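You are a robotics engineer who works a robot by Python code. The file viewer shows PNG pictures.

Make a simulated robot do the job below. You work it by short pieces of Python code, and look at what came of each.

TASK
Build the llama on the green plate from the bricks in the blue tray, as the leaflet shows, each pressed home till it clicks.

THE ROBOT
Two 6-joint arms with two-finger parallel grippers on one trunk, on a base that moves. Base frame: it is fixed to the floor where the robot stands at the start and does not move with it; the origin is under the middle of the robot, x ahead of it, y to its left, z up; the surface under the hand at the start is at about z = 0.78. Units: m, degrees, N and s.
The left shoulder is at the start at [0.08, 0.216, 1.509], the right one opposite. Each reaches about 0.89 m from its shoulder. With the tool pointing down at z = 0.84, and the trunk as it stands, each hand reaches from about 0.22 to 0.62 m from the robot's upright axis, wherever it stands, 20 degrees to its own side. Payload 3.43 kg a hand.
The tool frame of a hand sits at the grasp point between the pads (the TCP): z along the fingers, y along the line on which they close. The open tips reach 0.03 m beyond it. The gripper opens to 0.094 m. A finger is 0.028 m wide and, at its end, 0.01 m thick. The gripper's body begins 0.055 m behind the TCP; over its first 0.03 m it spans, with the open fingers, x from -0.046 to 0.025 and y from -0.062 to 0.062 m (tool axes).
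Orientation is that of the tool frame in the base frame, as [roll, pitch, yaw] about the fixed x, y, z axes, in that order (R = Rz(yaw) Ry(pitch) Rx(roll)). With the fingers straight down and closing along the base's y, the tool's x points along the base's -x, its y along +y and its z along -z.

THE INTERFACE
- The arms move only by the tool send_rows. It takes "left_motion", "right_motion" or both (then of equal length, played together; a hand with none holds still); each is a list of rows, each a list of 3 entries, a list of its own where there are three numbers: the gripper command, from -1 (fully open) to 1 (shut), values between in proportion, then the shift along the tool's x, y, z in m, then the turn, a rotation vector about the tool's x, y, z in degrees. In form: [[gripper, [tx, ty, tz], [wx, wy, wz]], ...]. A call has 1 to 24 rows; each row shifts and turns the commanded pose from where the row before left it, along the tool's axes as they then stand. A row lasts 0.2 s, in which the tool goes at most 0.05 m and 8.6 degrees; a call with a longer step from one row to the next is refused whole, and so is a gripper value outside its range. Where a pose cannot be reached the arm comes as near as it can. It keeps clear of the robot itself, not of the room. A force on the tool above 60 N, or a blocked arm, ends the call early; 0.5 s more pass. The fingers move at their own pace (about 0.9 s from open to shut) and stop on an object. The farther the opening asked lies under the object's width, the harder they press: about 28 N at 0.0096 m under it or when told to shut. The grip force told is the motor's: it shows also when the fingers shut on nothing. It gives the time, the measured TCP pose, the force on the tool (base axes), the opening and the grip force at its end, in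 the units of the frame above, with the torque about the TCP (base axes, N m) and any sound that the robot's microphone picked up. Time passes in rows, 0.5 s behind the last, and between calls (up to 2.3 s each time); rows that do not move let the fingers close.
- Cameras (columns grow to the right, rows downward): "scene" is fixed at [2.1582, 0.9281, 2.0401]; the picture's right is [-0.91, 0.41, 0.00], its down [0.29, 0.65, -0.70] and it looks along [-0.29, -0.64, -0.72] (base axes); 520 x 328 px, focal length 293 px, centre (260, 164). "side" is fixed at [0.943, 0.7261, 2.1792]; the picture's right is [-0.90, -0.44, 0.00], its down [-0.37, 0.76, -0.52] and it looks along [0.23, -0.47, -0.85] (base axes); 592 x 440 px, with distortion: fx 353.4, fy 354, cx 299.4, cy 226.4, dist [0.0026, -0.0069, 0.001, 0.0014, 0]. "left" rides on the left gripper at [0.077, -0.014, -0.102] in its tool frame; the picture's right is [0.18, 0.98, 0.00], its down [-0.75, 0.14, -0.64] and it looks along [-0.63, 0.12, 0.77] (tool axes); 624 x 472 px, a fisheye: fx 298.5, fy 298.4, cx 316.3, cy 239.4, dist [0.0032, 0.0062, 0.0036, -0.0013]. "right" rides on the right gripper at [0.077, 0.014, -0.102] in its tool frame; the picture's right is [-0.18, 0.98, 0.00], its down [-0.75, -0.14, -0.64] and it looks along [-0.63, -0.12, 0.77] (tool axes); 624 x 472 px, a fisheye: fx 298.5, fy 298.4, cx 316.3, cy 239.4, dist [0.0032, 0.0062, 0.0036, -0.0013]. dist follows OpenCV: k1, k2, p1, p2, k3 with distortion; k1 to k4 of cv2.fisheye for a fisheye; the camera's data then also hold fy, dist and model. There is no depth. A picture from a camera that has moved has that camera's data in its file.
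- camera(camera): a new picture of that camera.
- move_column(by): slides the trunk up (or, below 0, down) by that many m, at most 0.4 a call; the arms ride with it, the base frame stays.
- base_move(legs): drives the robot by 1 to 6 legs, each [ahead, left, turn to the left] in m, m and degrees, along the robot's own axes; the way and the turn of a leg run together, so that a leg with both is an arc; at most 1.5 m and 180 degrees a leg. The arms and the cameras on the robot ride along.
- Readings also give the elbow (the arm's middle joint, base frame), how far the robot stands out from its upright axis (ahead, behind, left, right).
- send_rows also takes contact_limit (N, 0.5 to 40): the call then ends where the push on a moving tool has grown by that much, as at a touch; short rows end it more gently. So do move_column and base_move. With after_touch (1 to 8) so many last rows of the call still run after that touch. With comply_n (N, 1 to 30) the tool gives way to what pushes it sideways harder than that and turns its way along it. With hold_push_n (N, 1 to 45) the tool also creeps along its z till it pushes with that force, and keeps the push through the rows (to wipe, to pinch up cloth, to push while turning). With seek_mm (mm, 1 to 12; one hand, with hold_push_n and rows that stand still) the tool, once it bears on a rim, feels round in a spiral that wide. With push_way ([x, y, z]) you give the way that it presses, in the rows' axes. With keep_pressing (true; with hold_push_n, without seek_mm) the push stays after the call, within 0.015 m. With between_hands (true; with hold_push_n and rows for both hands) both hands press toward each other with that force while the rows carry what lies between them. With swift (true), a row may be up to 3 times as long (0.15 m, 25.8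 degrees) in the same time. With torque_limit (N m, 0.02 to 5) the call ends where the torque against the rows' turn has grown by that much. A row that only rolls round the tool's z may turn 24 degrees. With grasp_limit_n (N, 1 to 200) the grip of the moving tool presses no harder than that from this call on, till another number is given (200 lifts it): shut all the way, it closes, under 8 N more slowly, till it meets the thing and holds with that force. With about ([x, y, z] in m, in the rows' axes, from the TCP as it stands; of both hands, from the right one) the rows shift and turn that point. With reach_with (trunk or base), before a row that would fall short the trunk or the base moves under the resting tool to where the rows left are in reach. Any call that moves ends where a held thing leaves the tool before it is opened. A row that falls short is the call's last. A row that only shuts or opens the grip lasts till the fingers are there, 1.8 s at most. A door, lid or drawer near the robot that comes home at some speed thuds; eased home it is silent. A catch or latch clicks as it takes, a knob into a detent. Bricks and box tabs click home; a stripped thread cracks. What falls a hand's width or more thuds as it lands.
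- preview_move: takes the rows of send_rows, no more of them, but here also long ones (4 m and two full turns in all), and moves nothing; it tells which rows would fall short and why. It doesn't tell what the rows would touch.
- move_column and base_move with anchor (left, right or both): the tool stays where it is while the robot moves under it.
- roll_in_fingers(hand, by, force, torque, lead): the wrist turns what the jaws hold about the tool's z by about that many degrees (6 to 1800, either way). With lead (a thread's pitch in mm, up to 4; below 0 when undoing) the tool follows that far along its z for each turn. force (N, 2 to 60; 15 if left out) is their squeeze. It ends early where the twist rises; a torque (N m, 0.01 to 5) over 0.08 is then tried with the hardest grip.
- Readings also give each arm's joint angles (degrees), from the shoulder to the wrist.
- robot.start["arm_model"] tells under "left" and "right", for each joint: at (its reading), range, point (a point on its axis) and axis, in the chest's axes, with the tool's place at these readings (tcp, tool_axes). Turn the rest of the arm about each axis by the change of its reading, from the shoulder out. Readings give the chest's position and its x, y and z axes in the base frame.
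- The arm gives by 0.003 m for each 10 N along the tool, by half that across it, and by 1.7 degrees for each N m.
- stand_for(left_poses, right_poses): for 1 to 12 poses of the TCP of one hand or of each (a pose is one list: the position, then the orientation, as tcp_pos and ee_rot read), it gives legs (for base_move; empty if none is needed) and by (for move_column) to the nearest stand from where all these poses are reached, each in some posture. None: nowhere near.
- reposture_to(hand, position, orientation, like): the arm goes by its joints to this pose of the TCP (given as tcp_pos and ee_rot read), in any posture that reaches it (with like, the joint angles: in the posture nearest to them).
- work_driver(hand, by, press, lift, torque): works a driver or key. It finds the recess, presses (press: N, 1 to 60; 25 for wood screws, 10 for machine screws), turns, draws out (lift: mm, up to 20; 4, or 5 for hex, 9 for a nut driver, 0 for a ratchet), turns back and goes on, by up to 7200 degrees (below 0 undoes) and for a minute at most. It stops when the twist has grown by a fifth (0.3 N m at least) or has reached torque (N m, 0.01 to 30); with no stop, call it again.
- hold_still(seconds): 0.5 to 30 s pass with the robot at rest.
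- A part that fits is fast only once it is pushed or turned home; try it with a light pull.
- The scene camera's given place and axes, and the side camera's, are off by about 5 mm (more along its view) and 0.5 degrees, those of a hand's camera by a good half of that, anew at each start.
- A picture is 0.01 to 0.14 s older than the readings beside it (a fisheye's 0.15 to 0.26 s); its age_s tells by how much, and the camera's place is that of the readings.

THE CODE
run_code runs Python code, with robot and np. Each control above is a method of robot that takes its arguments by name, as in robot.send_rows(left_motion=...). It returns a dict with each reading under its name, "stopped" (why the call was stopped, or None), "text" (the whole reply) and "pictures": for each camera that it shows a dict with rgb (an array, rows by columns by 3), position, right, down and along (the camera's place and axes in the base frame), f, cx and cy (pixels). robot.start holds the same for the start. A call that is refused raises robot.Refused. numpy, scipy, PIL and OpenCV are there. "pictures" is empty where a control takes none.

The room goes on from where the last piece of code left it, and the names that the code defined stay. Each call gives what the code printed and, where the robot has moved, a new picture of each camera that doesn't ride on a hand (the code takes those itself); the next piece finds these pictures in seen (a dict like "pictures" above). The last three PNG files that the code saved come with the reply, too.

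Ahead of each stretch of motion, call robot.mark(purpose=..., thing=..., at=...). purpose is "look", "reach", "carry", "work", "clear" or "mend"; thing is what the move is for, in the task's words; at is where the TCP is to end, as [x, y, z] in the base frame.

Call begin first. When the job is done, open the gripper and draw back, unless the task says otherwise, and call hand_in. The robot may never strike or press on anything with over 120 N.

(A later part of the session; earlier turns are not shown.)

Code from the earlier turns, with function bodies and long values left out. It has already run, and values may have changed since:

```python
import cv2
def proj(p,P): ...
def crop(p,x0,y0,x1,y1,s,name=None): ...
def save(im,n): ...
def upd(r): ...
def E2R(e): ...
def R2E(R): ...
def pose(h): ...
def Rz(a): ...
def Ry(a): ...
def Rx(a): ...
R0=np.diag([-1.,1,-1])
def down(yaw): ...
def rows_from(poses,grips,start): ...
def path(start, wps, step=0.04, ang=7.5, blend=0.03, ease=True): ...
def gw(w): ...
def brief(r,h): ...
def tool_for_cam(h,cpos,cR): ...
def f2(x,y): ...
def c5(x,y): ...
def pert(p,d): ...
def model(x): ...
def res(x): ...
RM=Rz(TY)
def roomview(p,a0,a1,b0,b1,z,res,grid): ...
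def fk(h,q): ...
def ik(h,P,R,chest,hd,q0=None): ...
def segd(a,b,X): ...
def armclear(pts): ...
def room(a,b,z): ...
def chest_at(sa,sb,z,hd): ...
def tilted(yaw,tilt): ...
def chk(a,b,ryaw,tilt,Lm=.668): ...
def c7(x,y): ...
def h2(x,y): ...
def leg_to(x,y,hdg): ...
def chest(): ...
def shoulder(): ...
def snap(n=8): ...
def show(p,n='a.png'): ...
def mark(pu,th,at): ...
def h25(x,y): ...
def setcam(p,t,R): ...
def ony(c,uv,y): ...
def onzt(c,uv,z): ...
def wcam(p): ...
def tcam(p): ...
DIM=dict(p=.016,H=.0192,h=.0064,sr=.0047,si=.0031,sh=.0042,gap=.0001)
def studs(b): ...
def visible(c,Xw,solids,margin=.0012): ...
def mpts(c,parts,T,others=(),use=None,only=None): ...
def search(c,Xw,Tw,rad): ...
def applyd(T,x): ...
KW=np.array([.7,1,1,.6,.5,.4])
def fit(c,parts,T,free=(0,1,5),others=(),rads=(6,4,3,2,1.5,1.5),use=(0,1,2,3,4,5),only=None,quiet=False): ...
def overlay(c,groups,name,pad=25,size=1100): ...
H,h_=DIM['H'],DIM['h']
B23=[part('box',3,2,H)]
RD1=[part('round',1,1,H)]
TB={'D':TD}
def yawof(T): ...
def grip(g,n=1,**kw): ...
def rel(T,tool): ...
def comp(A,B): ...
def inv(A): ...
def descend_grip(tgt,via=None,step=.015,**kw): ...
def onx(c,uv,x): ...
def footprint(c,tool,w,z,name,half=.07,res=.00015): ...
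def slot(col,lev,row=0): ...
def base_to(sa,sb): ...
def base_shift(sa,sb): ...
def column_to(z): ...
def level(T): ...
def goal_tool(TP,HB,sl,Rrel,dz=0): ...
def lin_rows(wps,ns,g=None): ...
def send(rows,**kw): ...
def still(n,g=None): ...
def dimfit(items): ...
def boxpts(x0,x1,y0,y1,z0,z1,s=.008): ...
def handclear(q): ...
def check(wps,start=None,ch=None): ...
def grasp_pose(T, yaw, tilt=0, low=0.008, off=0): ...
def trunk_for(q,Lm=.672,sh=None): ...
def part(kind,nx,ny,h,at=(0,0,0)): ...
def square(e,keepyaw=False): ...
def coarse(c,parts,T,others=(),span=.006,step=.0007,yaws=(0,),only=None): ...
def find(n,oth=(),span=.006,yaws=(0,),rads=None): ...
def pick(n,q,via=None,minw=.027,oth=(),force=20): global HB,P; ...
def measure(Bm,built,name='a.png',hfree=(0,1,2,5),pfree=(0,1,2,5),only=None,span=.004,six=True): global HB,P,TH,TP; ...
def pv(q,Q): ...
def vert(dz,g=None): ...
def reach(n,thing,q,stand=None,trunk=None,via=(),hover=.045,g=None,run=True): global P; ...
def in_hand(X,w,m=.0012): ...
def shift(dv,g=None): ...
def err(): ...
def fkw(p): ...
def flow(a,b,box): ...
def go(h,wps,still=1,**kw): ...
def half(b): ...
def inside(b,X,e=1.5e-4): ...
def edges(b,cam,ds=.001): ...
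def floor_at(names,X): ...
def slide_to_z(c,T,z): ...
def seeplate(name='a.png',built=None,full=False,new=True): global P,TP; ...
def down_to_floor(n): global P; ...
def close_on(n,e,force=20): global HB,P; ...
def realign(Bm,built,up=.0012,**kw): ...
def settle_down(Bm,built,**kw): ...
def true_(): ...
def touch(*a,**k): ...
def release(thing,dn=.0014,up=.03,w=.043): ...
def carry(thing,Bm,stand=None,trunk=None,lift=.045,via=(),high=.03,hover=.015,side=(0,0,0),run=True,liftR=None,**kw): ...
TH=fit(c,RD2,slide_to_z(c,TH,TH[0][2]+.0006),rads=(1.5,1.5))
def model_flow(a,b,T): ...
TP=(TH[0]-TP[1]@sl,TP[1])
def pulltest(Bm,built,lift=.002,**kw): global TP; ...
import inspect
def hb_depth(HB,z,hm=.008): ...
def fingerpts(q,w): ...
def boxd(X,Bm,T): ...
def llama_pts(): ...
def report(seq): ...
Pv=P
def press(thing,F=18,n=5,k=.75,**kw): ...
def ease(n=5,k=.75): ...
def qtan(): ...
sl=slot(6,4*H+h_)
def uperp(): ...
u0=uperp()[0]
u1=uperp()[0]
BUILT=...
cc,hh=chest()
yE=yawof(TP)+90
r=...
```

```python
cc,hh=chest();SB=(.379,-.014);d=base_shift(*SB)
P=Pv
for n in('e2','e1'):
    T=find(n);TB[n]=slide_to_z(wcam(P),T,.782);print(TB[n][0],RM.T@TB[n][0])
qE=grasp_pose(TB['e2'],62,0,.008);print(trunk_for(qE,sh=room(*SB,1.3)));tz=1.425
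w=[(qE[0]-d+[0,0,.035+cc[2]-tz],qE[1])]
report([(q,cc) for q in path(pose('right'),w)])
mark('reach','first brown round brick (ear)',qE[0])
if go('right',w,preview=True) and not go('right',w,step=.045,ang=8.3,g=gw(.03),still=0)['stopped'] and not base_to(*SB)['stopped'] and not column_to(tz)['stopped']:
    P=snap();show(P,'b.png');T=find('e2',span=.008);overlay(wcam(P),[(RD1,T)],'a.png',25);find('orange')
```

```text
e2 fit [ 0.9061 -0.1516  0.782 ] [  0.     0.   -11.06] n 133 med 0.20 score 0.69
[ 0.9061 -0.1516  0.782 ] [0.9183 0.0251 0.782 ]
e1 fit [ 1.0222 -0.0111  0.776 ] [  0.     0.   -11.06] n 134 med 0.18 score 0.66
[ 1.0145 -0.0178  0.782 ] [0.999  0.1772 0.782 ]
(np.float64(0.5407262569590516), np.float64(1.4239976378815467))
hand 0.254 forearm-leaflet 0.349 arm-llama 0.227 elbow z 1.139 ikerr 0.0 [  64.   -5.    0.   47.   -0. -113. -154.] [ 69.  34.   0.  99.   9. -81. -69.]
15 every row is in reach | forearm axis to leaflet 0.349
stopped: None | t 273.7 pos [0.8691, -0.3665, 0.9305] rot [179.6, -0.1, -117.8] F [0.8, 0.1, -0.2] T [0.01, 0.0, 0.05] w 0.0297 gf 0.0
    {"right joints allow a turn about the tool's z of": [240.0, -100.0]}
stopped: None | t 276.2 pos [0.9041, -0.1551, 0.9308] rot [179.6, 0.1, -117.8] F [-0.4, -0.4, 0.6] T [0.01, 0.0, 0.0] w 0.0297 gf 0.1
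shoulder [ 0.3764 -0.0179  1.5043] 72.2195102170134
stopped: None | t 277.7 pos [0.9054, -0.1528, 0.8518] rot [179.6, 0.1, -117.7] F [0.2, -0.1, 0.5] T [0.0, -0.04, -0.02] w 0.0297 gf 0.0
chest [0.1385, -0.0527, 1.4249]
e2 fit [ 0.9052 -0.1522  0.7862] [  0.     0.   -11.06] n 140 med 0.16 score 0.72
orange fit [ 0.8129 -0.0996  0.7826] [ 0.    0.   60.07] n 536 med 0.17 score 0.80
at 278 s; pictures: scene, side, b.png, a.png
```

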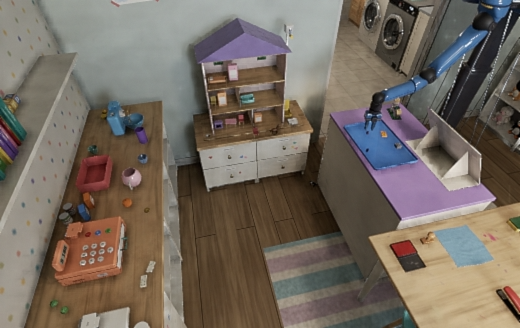

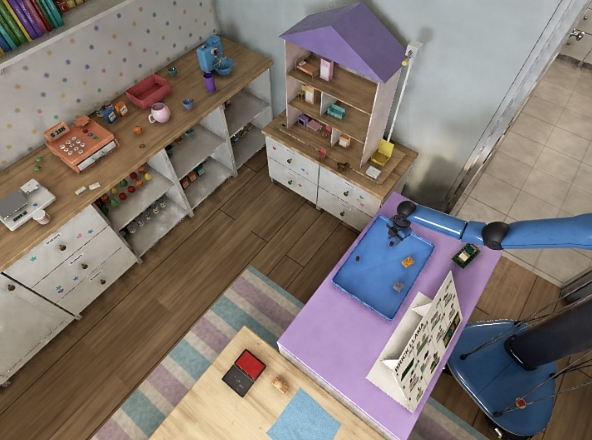

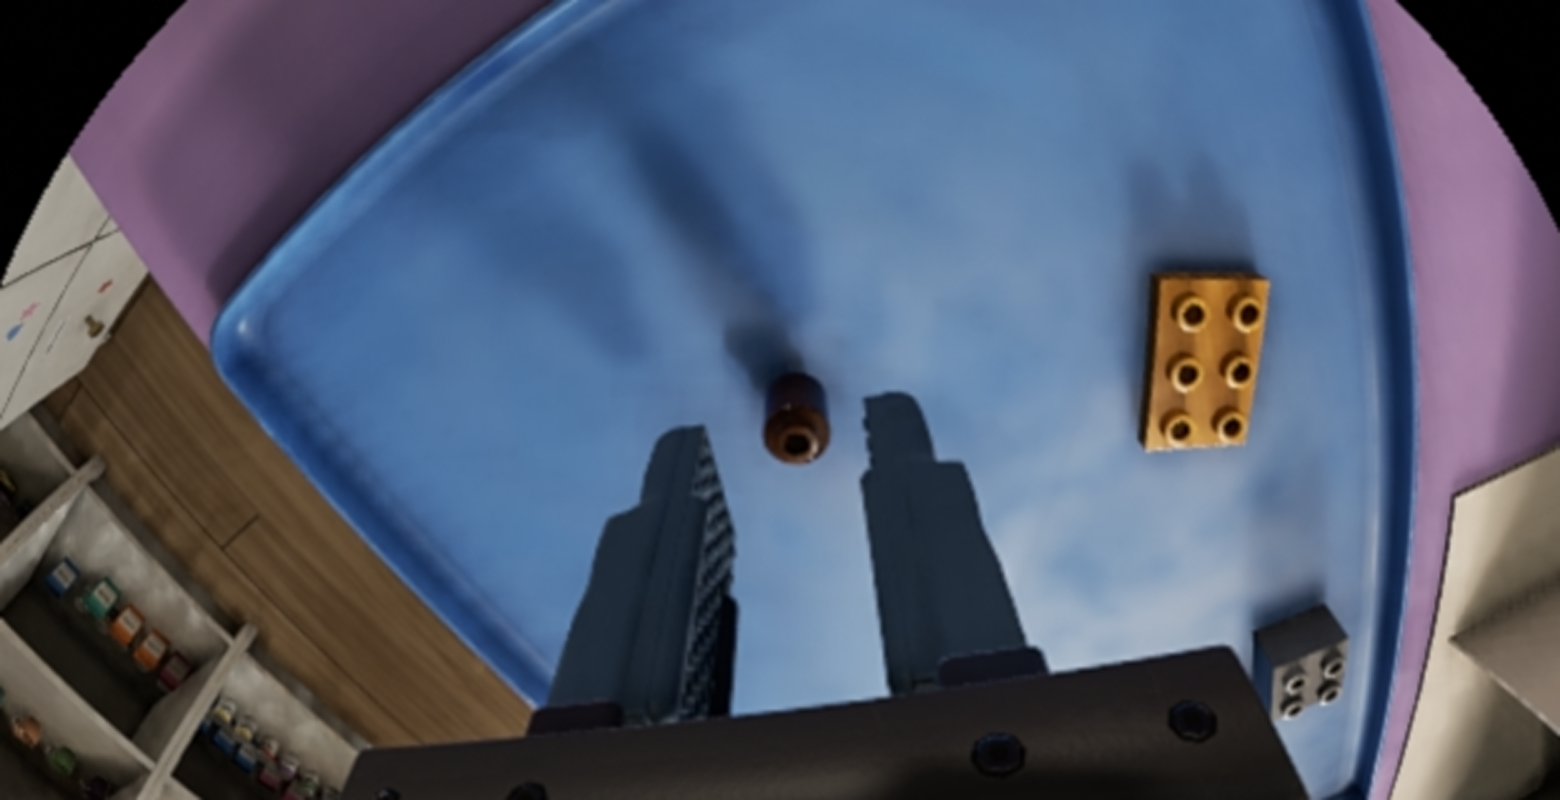

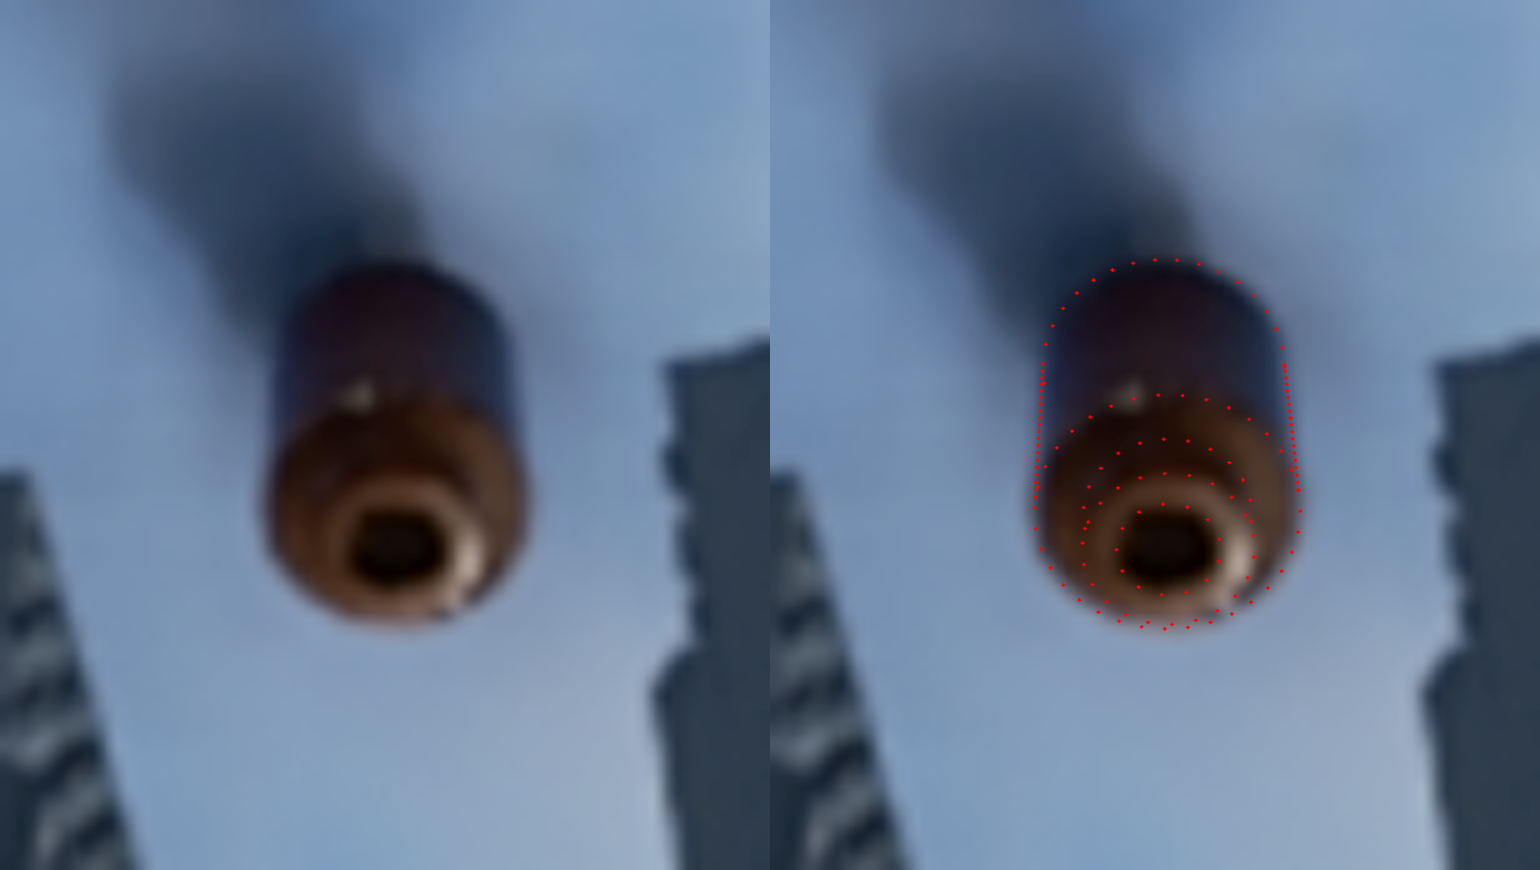

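```python
def ear_on_floor(n,z):
    c=wcam(P);T=slide_to_z(c,TB[n],z);T=coarse(c,RD1,T,(),.004);TB[n]=fit(c,RD1,T,free=(0,1),rads=(2,2,1.5,1.5));return TB[n]
T=ear_on_floor('e2',.7824);qE=grasp_pose(T,62,0,.009)
r=go('right',[(qE[0]+[0,0,.02],qE[1]),qE],step=.014,blend=.008,contact_limit=4)
P=snap();zo=find('orange')[0][2];T=ear_on_floor('e2',.7824);e=rel(T,P['tool']);print('between fingers',e[0]*1000,R2E(R0@e[1]),fkw(P)[0]-P['tool'][0])
show(P,'a.png')
```

```text
fit [ 0.9064 -0.1506  0.7824] [  0.     0.   -11.06] n 140 med 0.35 score 0.56
stopped: None | t 279.7 pos [0.9051, -0.151, 0.822] rot [-179.8, 0.1, -118.2] F [0.2, 0.2, 0.1] T [0.0, -0.03, 0.05] w 0.0297 gf 0.1
    {'left_mean force': [-0.08, -0.2, 0.07], 'right_mean force': [0.15, -0.15, -0.16], "right joints allow a turn about the tool's z of": [240.0, -100.0]}
orange fit [ 0.8122 -0.0992  0.7828] [ 0.    0.   60.19] n 536 med 0.18 score 0.80
fit [ 0.906  -0.1501  0.7824] [  0.     0.   -11.06] n 139 med 0.43 score 0.44
between fingers [-1.1201 -0.2072 39.603 ] [ -0.0366   0.2206 -72.8631] [-0.1382  0.0532 -1.4251]
at 280 s; pictures: scene, side, a.png
```

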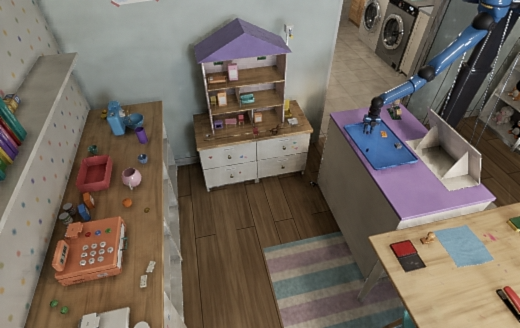

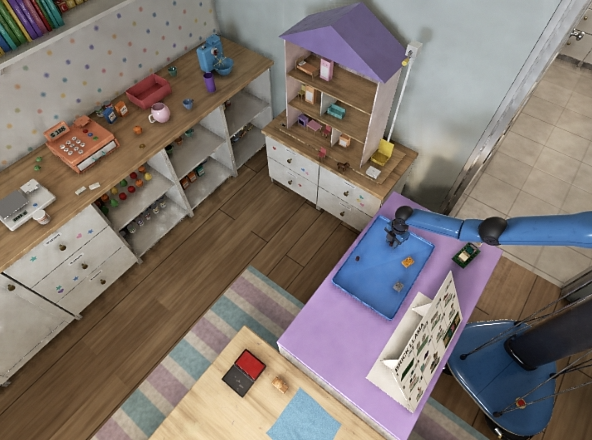

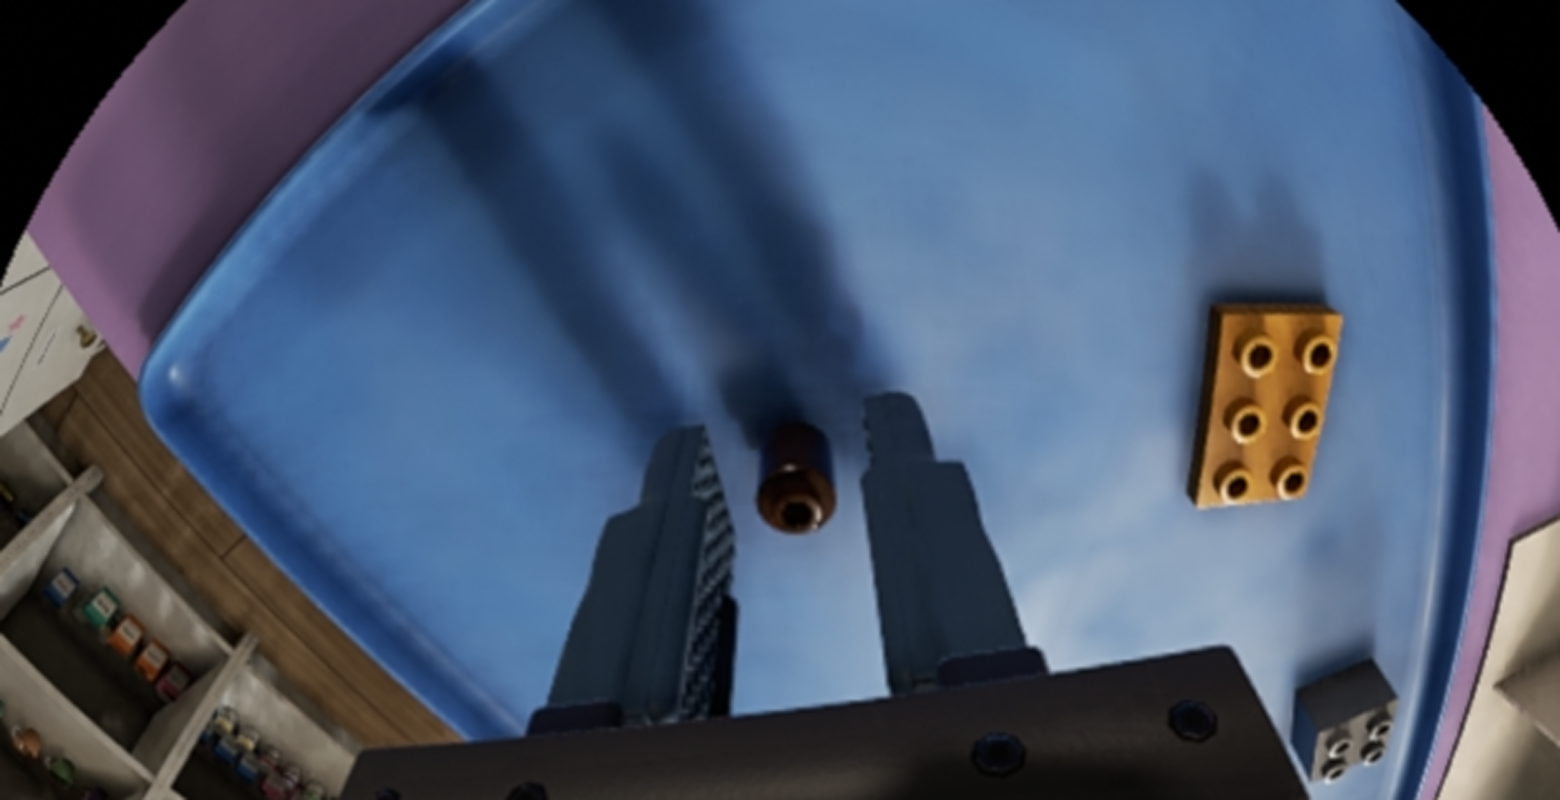

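```python
Pe=P;ee=e
r=grip(1,1,grasp_limit_n=20)
P=snap();find('orange')
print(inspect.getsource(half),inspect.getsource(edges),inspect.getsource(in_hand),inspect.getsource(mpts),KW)
overlay(wcam(P),[(RD1,comp(P['tool'],e))],'a.png',25)
```

```text
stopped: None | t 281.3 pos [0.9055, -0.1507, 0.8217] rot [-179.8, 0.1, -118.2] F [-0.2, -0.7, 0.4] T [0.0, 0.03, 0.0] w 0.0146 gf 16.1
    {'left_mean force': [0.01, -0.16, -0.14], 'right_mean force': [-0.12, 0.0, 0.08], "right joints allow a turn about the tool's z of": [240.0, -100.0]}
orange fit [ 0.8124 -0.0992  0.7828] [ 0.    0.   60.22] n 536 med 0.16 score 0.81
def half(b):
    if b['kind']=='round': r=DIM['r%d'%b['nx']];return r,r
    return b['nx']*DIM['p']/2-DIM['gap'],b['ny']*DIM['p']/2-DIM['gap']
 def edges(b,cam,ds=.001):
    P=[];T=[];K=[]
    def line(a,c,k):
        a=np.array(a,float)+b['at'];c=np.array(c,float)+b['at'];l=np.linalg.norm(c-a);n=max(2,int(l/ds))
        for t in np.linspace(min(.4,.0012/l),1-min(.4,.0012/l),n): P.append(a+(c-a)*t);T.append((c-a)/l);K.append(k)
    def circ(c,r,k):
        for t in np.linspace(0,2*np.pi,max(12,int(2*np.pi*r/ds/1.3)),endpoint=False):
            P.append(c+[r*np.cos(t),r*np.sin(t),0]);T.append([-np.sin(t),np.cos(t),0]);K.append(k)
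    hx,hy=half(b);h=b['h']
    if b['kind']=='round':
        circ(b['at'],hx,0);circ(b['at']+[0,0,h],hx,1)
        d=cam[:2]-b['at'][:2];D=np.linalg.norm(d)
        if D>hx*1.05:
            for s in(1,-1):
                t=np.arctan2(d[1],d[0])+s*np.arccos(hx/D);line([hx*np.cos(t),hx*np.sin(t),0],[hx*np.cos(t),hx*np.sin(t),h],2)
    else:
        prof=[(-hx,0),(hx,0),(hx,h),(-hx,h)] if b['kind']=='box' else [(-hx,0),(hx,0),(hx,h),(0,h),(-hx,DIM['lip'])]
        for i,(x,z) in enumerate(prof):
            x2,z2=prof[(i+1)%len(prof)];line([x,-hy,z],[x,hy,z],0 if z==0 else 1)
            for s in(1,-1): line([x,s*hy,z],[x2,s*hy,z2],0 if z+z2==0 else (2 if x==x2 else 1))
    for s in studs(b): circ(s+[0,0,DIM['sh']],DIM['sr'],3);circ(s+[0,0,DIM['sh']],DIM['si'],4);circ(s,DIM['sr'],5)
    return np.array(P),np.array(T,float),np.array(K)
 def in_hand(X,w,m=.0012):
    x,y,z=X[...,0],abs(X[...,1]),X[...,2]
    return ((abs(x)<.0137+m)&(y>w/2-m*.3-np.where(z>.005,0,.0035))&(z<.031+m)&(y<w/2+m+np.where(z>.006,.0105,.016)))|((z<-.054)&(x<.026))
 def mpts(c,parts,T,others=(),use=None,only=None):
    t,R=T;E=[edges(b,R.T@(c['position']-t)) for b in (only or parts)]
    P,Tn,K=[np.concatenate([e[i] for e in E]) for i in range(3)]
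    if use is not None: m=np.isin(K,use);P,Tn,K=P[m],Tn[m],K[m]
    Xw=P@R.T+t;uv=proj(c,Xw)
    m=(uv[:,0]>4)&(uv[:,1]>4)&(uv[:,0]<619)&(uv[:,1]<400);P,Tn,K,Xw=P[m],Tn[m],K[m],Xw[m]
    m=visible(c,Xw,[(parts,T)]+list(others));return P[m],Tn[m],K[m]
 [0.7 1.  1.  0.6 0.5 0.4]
at 281 s; pictures: scene, side, a.png
```

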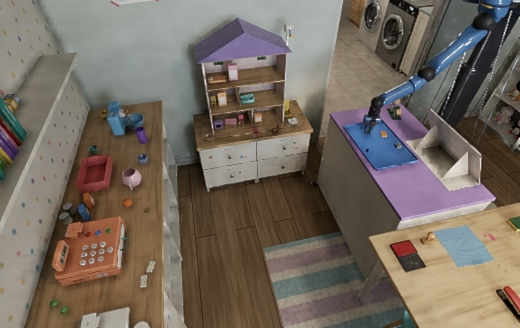

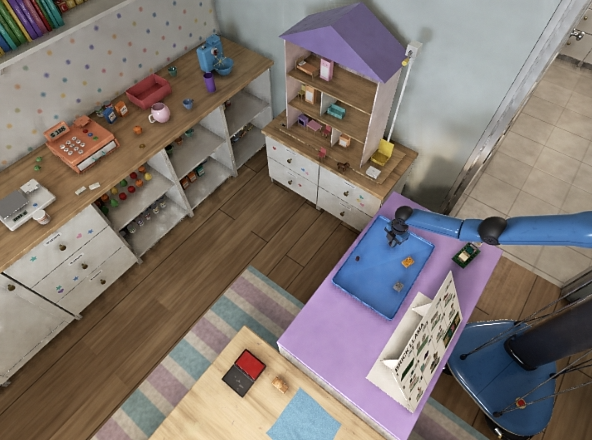

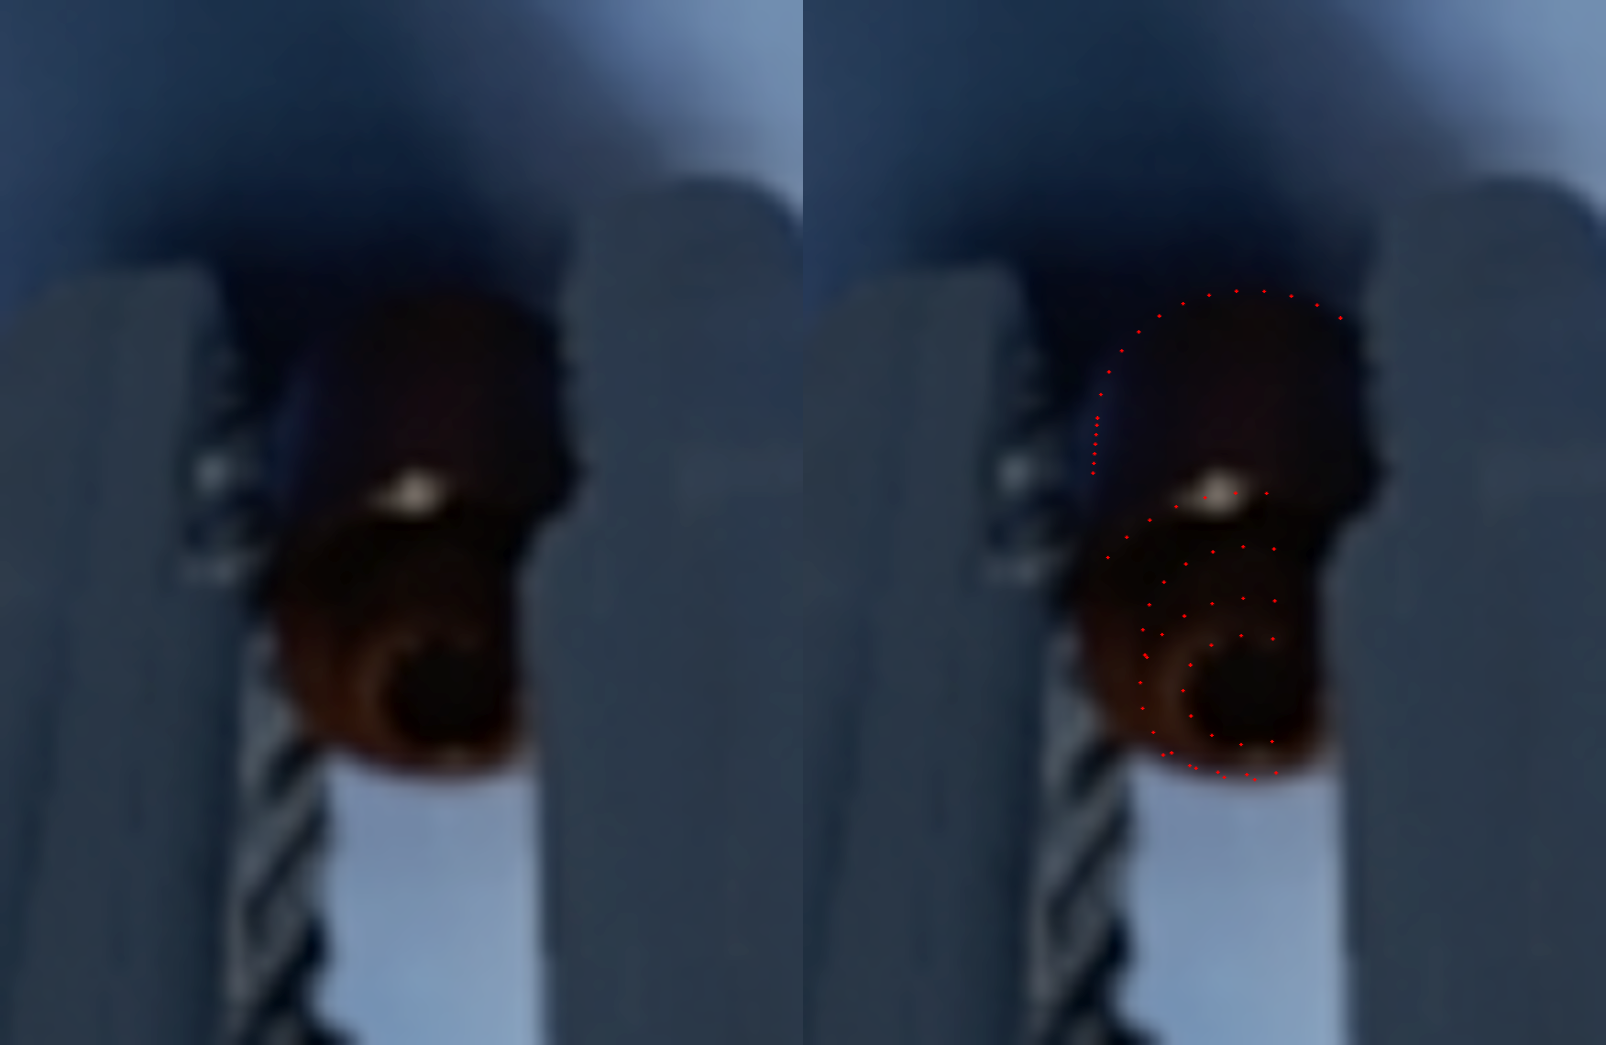

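```python
print(DIM);c=wcam(Pe);res_=[]
for r1 in(.0073,.0074,.0075,.0076,.0077,.0078):
    DIM['r1']=r1;T=fit(c,RD1,slide_to_z(c,TB['e2'],.7826),free=(0,1),rads=(2,2,1.5,1.5));res_.append((fit.last['score'],r1,rel(T,Pe['tool'])))
_,DIM['r1'],e=max(res_,key=lambda x:x[0]);print(DIM['r1'],e[0]*1000)
HB=(np.array([e[0][0],-.00025,e[0][2]]),R0.T@Ry(.15))
sl=slot(5,5*H+h_,.5);Rrel=Rz(90)
g=goal_tool(TP,HB,sl,Rrel);print(g[0],R2E(g[1]))
KE=dict(hfree=(0,),pfree=(0,1,2,3,4,5))
VIA=[(room(.76,-.075,.935),down(12))]
carry('first brown round brick (ear)',RD1,None,None,lift=.04,via=VIA,high=.024,run=False)
```

```text
{'p': 0.016, 'H': 0.0192, 'h': 0.0064, 'sr': 0.00463, 'si': 0.0028, 'sh': 0.0042, 'gap': 0.00018, 'lip': 0.0066, 'r1': 0.0073, 'r2': 0.0156}
fit [ 0.9059 -0.1502  0.7826] [  0.     0.   -11.06] n 139 med 0.41 score 0.46
fit [ 0.9059 -0.1503  0.7826] [  0.     0.   -11.06] n 139 med 0.27 score 0.58
fit [ 0.9059 -0.1503  0.7826] [  0.     0.   -11.06] n 141 med 0.18 score 0.65
fit [ 0.9059 -0.1502  0.7826] [  0.     0.   -11.06] n 141 med 0.22 score 0.62
fit [ 0.9059 -0.1502  0.7826] [  0.     0.   -11.06] n 142 med 0.35 score 0.52
fit [ 0.9059 -0.1503  0.7826] [  0.     0.   -11.06] n 142 med 0.51 score 0.39
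0.0075 [-0.9513 -0.2014 39.4027]
[ 0.5874 -0.2739  0.9258] [180.       0.15   156.8577]
hand clear 0.171 forearm axis 0.150 ikerr 0.0 min pitch -8.8 min elbow 42 end q [ 101.   -9.    0.  121.    0. -112.  -17.]
hand clear 0.238 forearm axis 0.286 ikerr 0.0 min pitch -9.8 min elbow 117 end q [ 101.  -10.    0.  117.    0. -107.  -17.]
at 281 s; pictures: none, as the robot has not moved
```

```python
print(carry('first brown round brick (ear)',RD1,None,None,lift=.04,via=VIA,high=.024,hover=.012,**KE))
```

```text
hand clear 0.171 forearm axis 0.150 ikerr 0.0 min pitch -9.0 min elbow 42 end q [ 101.   -9.    0.  120.    0. -111.  -17.]
hand clear 0.238 forearm axis 0.286 ikerr 0.0 min pitch -9.8 min elbow 117 end q [ 101.  -10.    0.  117.    0. -107.  -17.]
14 every row is in reach | forearm axis to leaflet 0.150
stopped: None | t 284.6 pos [0.5885, -0.275, 0.9384] rot [-179.9, 0.0, 157.0] F [0.2, 0.3, 0.2] T [0.01, 0.0, 0.03] w 0.0146 gf 15.9
    {'left_mean force': [0.12, 0.16, -0.18], 'right_mean force': [-0.04, -0.07, -0.26], "right joints allow a turn about the tool's z of": [190.0, -150.0]}
fit [ 0.5894 -0.2757  0.899 ] [ -0.1    0.15 -23.  ] n 56 med 0.52 score 0.26
fit [ 0.5894 -0.2763  0.8984] [  1.02  -0.06 -23.  ] n 59 med 0.25 score 0.36
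fit [ 0.5906 -0.2486  0.7845] [  -0.48    0.37 -113.17] n 3043 med 0.29 score 0.57
fit [ 0.5906 -0.2486  0.7845] [  -0.48    0.37 -113.17] n 3037 med 0.29 score 0.57
in hand [-1.0956 -0.1887 39.4026] [ 0.    0.15 -0.  ] | off slot mm [ 0.5849  0.5717 12.3675] [ 0.331  -0.4699  0.1672]
True
at 285 s; pictures: scene, side, a.png
```

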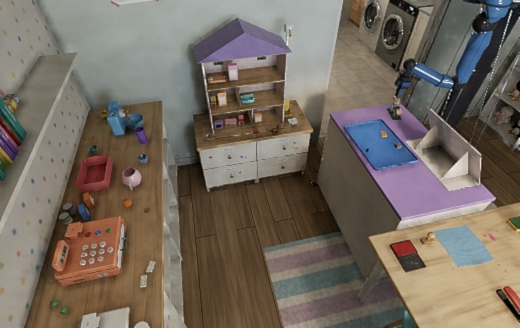

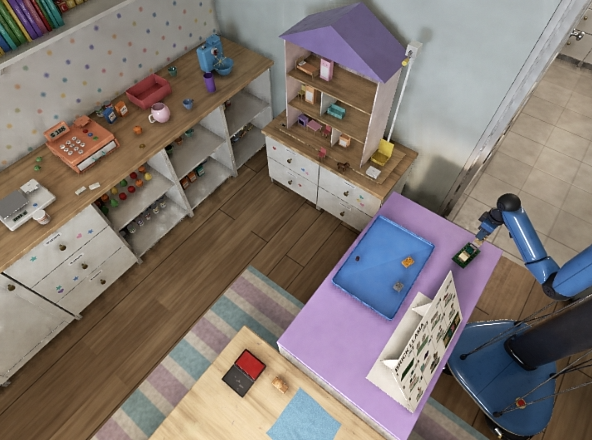

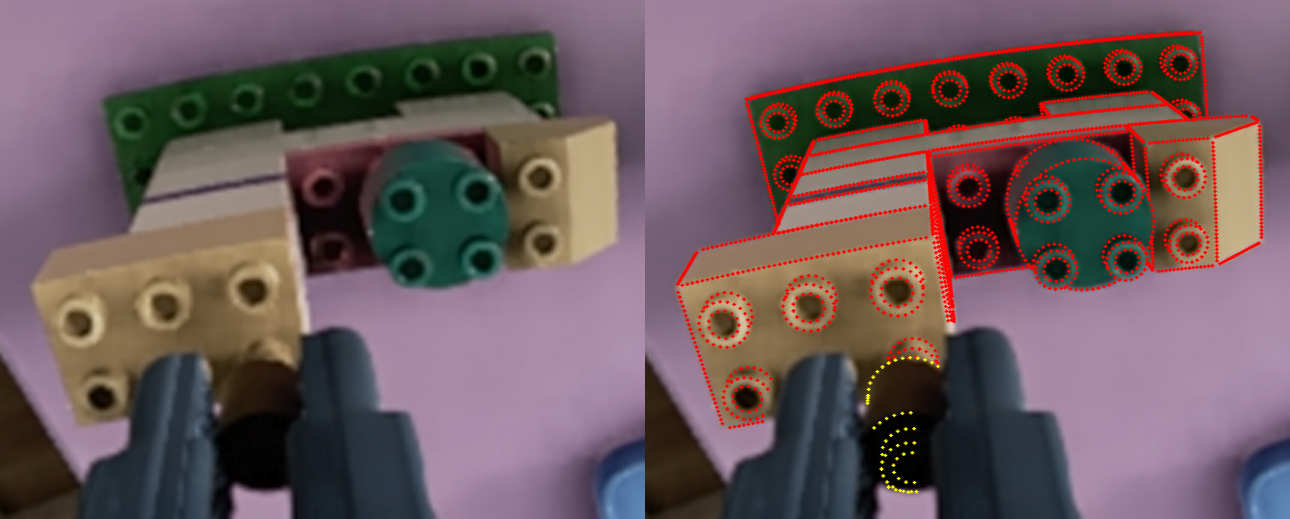

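```python
def zoom(name='b.png',R=42,s=9):
    c=wcam(P);u,v=proj(c,TH[0][None])[0].round().astype(int);x0,y0=u-R,v-R-8
    im=crop(c,x0,y0,x0+2*R,y0+2*R+12,s);im=(255*(im/255.)**.55).astype(np.uint8);im2=im.copy();gs=[(BUILT,TP),(RD1,TH)]
    for i,(pa,T) in enumerate(gs):
        X,_,_=mpts(c,pa,T,[gs[1-i]])
        for a,b in proj(c,X@T[1].T+T[0]): cv2.circle(im2,(int(((a-x0+.5)*s-.5)*8),int(((b-y0+.5)*s-.5)*8)),12,[(255,0,0),(255,255,0)][i],-1,cv2.LINE_AA,3)
    save(np.hstack([im,im2]),name)
zoom()
T2=fit(wcam(P),BUILT,TP,free=(0,1,2),rads=(1.5,1.5),others=[(RD1,TH)],only=BUILT[-1:]);print((rel(TH,T2)[0]-sl)*1000)
```

```text
fit [ 0.5906 -0.2488  0.7839] [  -0.48    0.37 -113.17] n 423 med 0.26 score 0.63
[ 0.385   0.492  12.9208]
at 285 s; pictures: b.png
```

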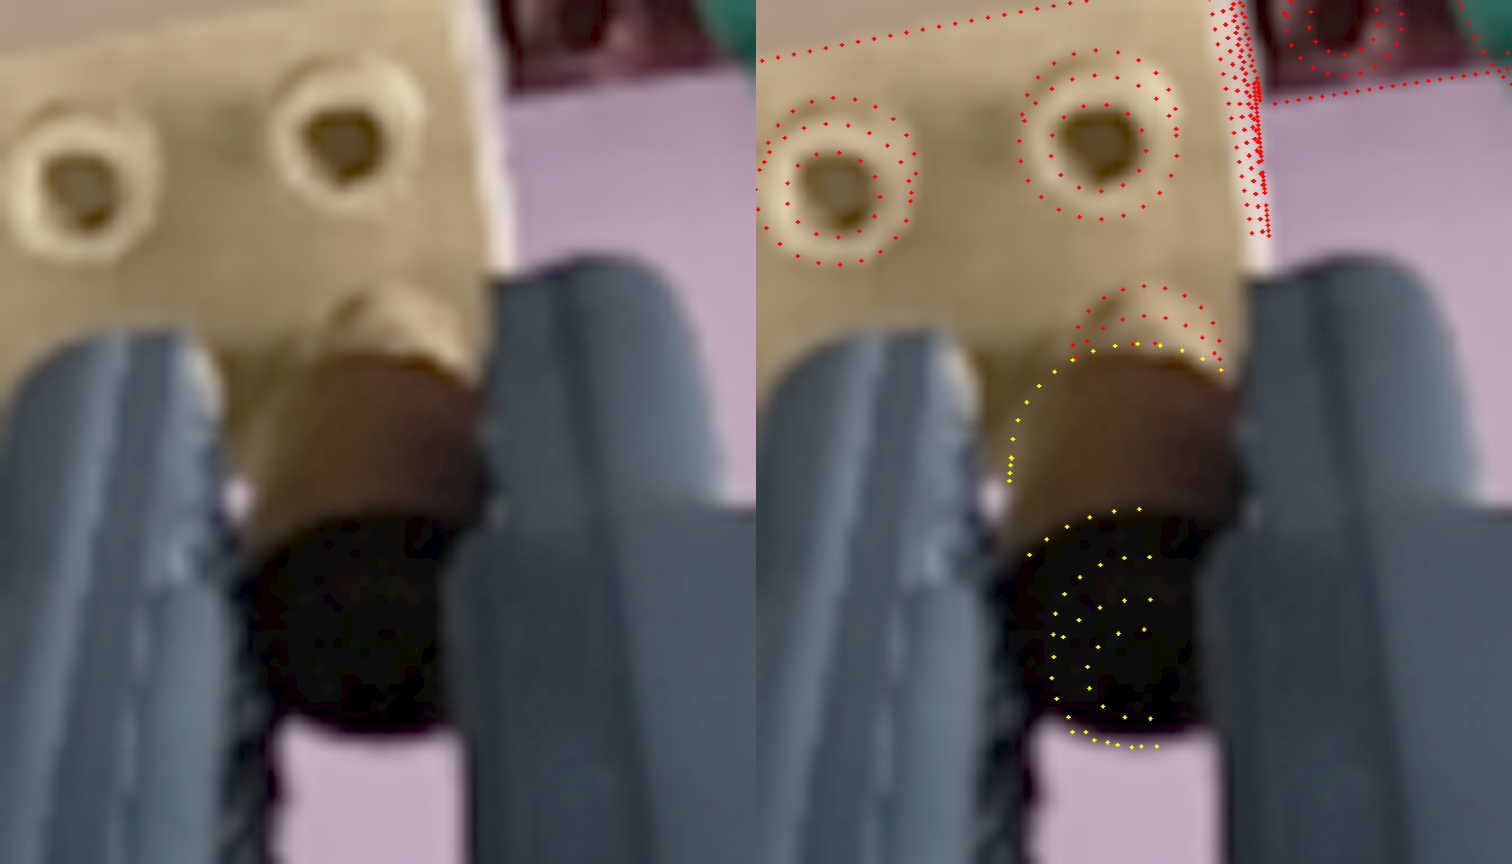

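```python
print(touch(RD1,BUILT,**KE));zoom()
```

```text
stopped: stopped in row 8 (right hand): the force on the tool changed by as much as was asked; the commanded pose now lies on the row's line, as far along as the tool got | t 286.8 pos [0.589, -0.2748, 0.9274] rot [179.6, -0.4, 157.1] F [-0.3, -0.3, -0.6] T [0.03, 0.03, -0.02] w 0.0146 gf 16.7
    {"right joints allow a turn about the tool's z of": [190.0, -150.0], 'stopped in row 8 (right hand)': "the force on the tool changed by as much as was asked; the commanded pose now lies on the row's line, as far along as the tool got"}
fit [ 0.5897 -0.275   0.888 ] [  0.4    0.55 -22.9 ] n 56 med 0.40 score 0.24
fit [ 0.591  -0.2493  0.7849] [  -0.41    0.08 -113.18] n 2973 med 0.27 score 0.58
in hand [-1.0344 -0.2146 39.4028] [ 0.    0.15 -0.  ] | off slot mm [0.028  0.1757 0.8071] [-0.1447  0.3211  0.2834]
True
at 287 s; pictures: scene, side, a.png, b.png
```

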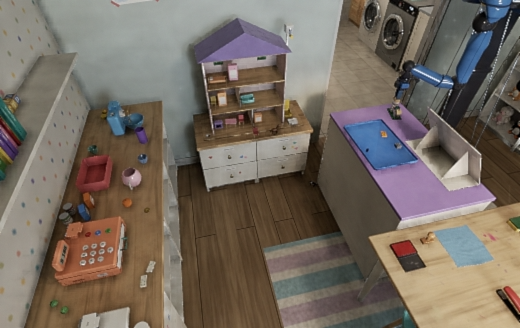

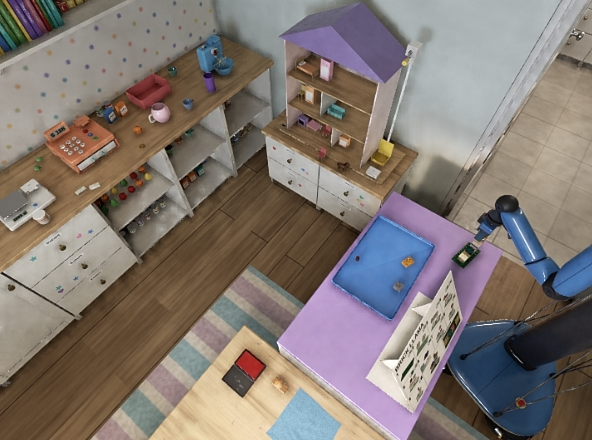

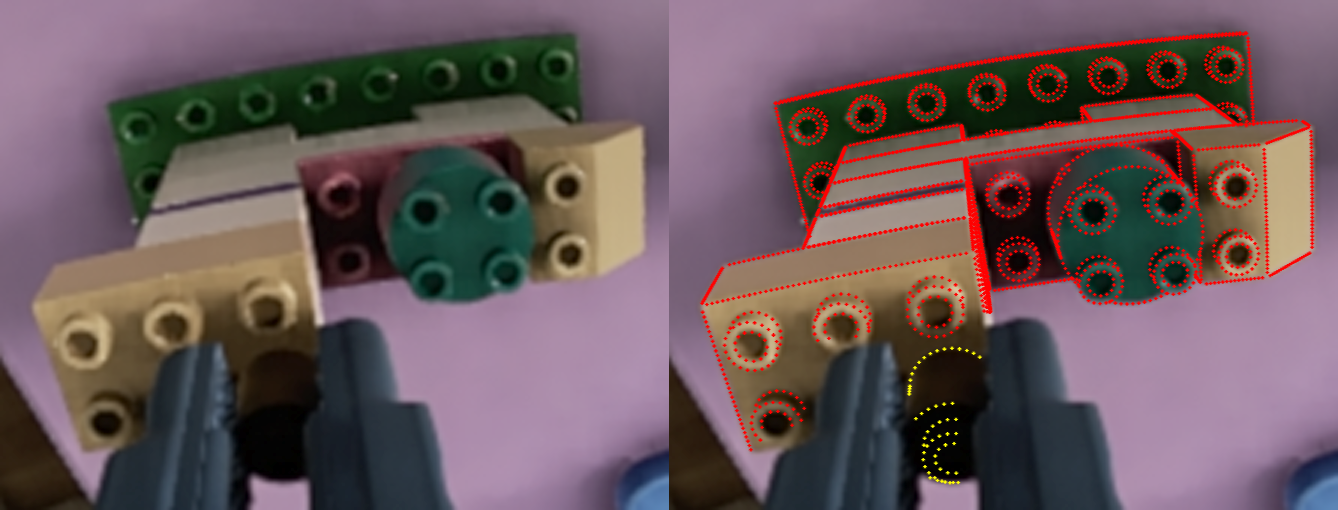

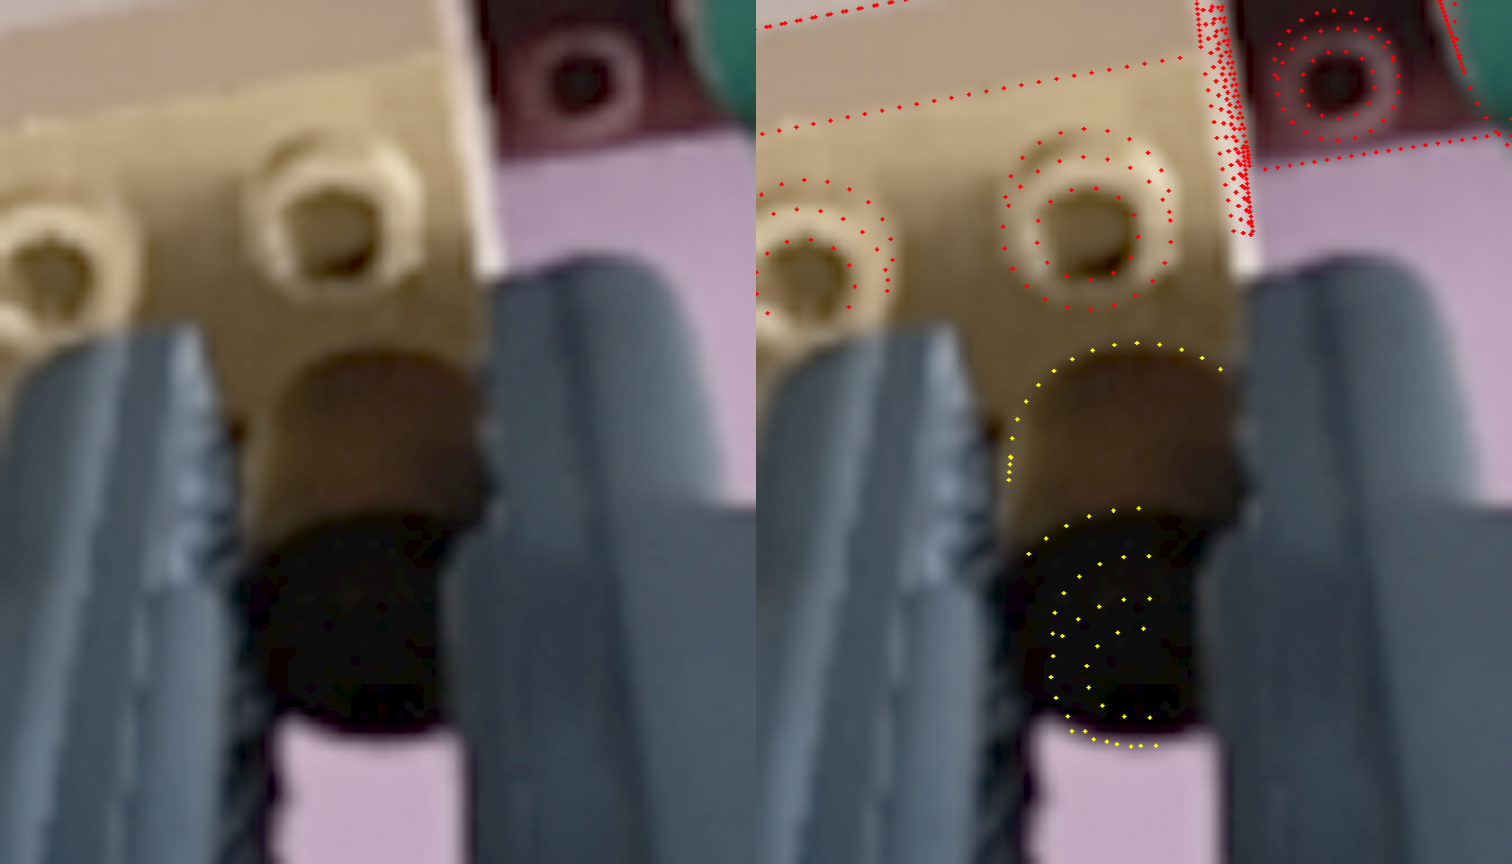

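```python
r=press('first brown round brick (ear)',11,5);print(r.get('heard'));measure(RD1,BUILT,span=.002,six=False,**KE);zoom()
```

```text
stopped: None | t 288.3 pos [0.5874, -0.2744, 0.9257] rot [179.7, -0.1, 157.1] F [-1.2, 1.5, 9.4] T [0.03, 0.03, -0.02] w 0.0142 gf 28.1
    {'left_mean force': [-0.09, -0.01, -0.12], 'right_mean force': [-0.47, 0.89, 8.48], "right joints allow a turn about the tool's z of": [190.0, -150.0], 'heard': 'click'}
click
fit [ 0.5883 -0.2748  0.8863] [  0.3    0.25 -22.9 ] n 54 med 0.37 score 0.21
fit [ 0.5897 -0.2484  0.7848] [  -0.47    0.37 -113.16] n 2986 med 0.27 score 0.57
in hand [-1.0672 -0.2008 39.4028] [ 0.    0.15 -0.  ] | off slot mm [ 0.112   0.2748 -0.6845] [ 0.219  -0.0737  0.2608]
at 288 s; pictures: scene, side, a.png, b.png
```

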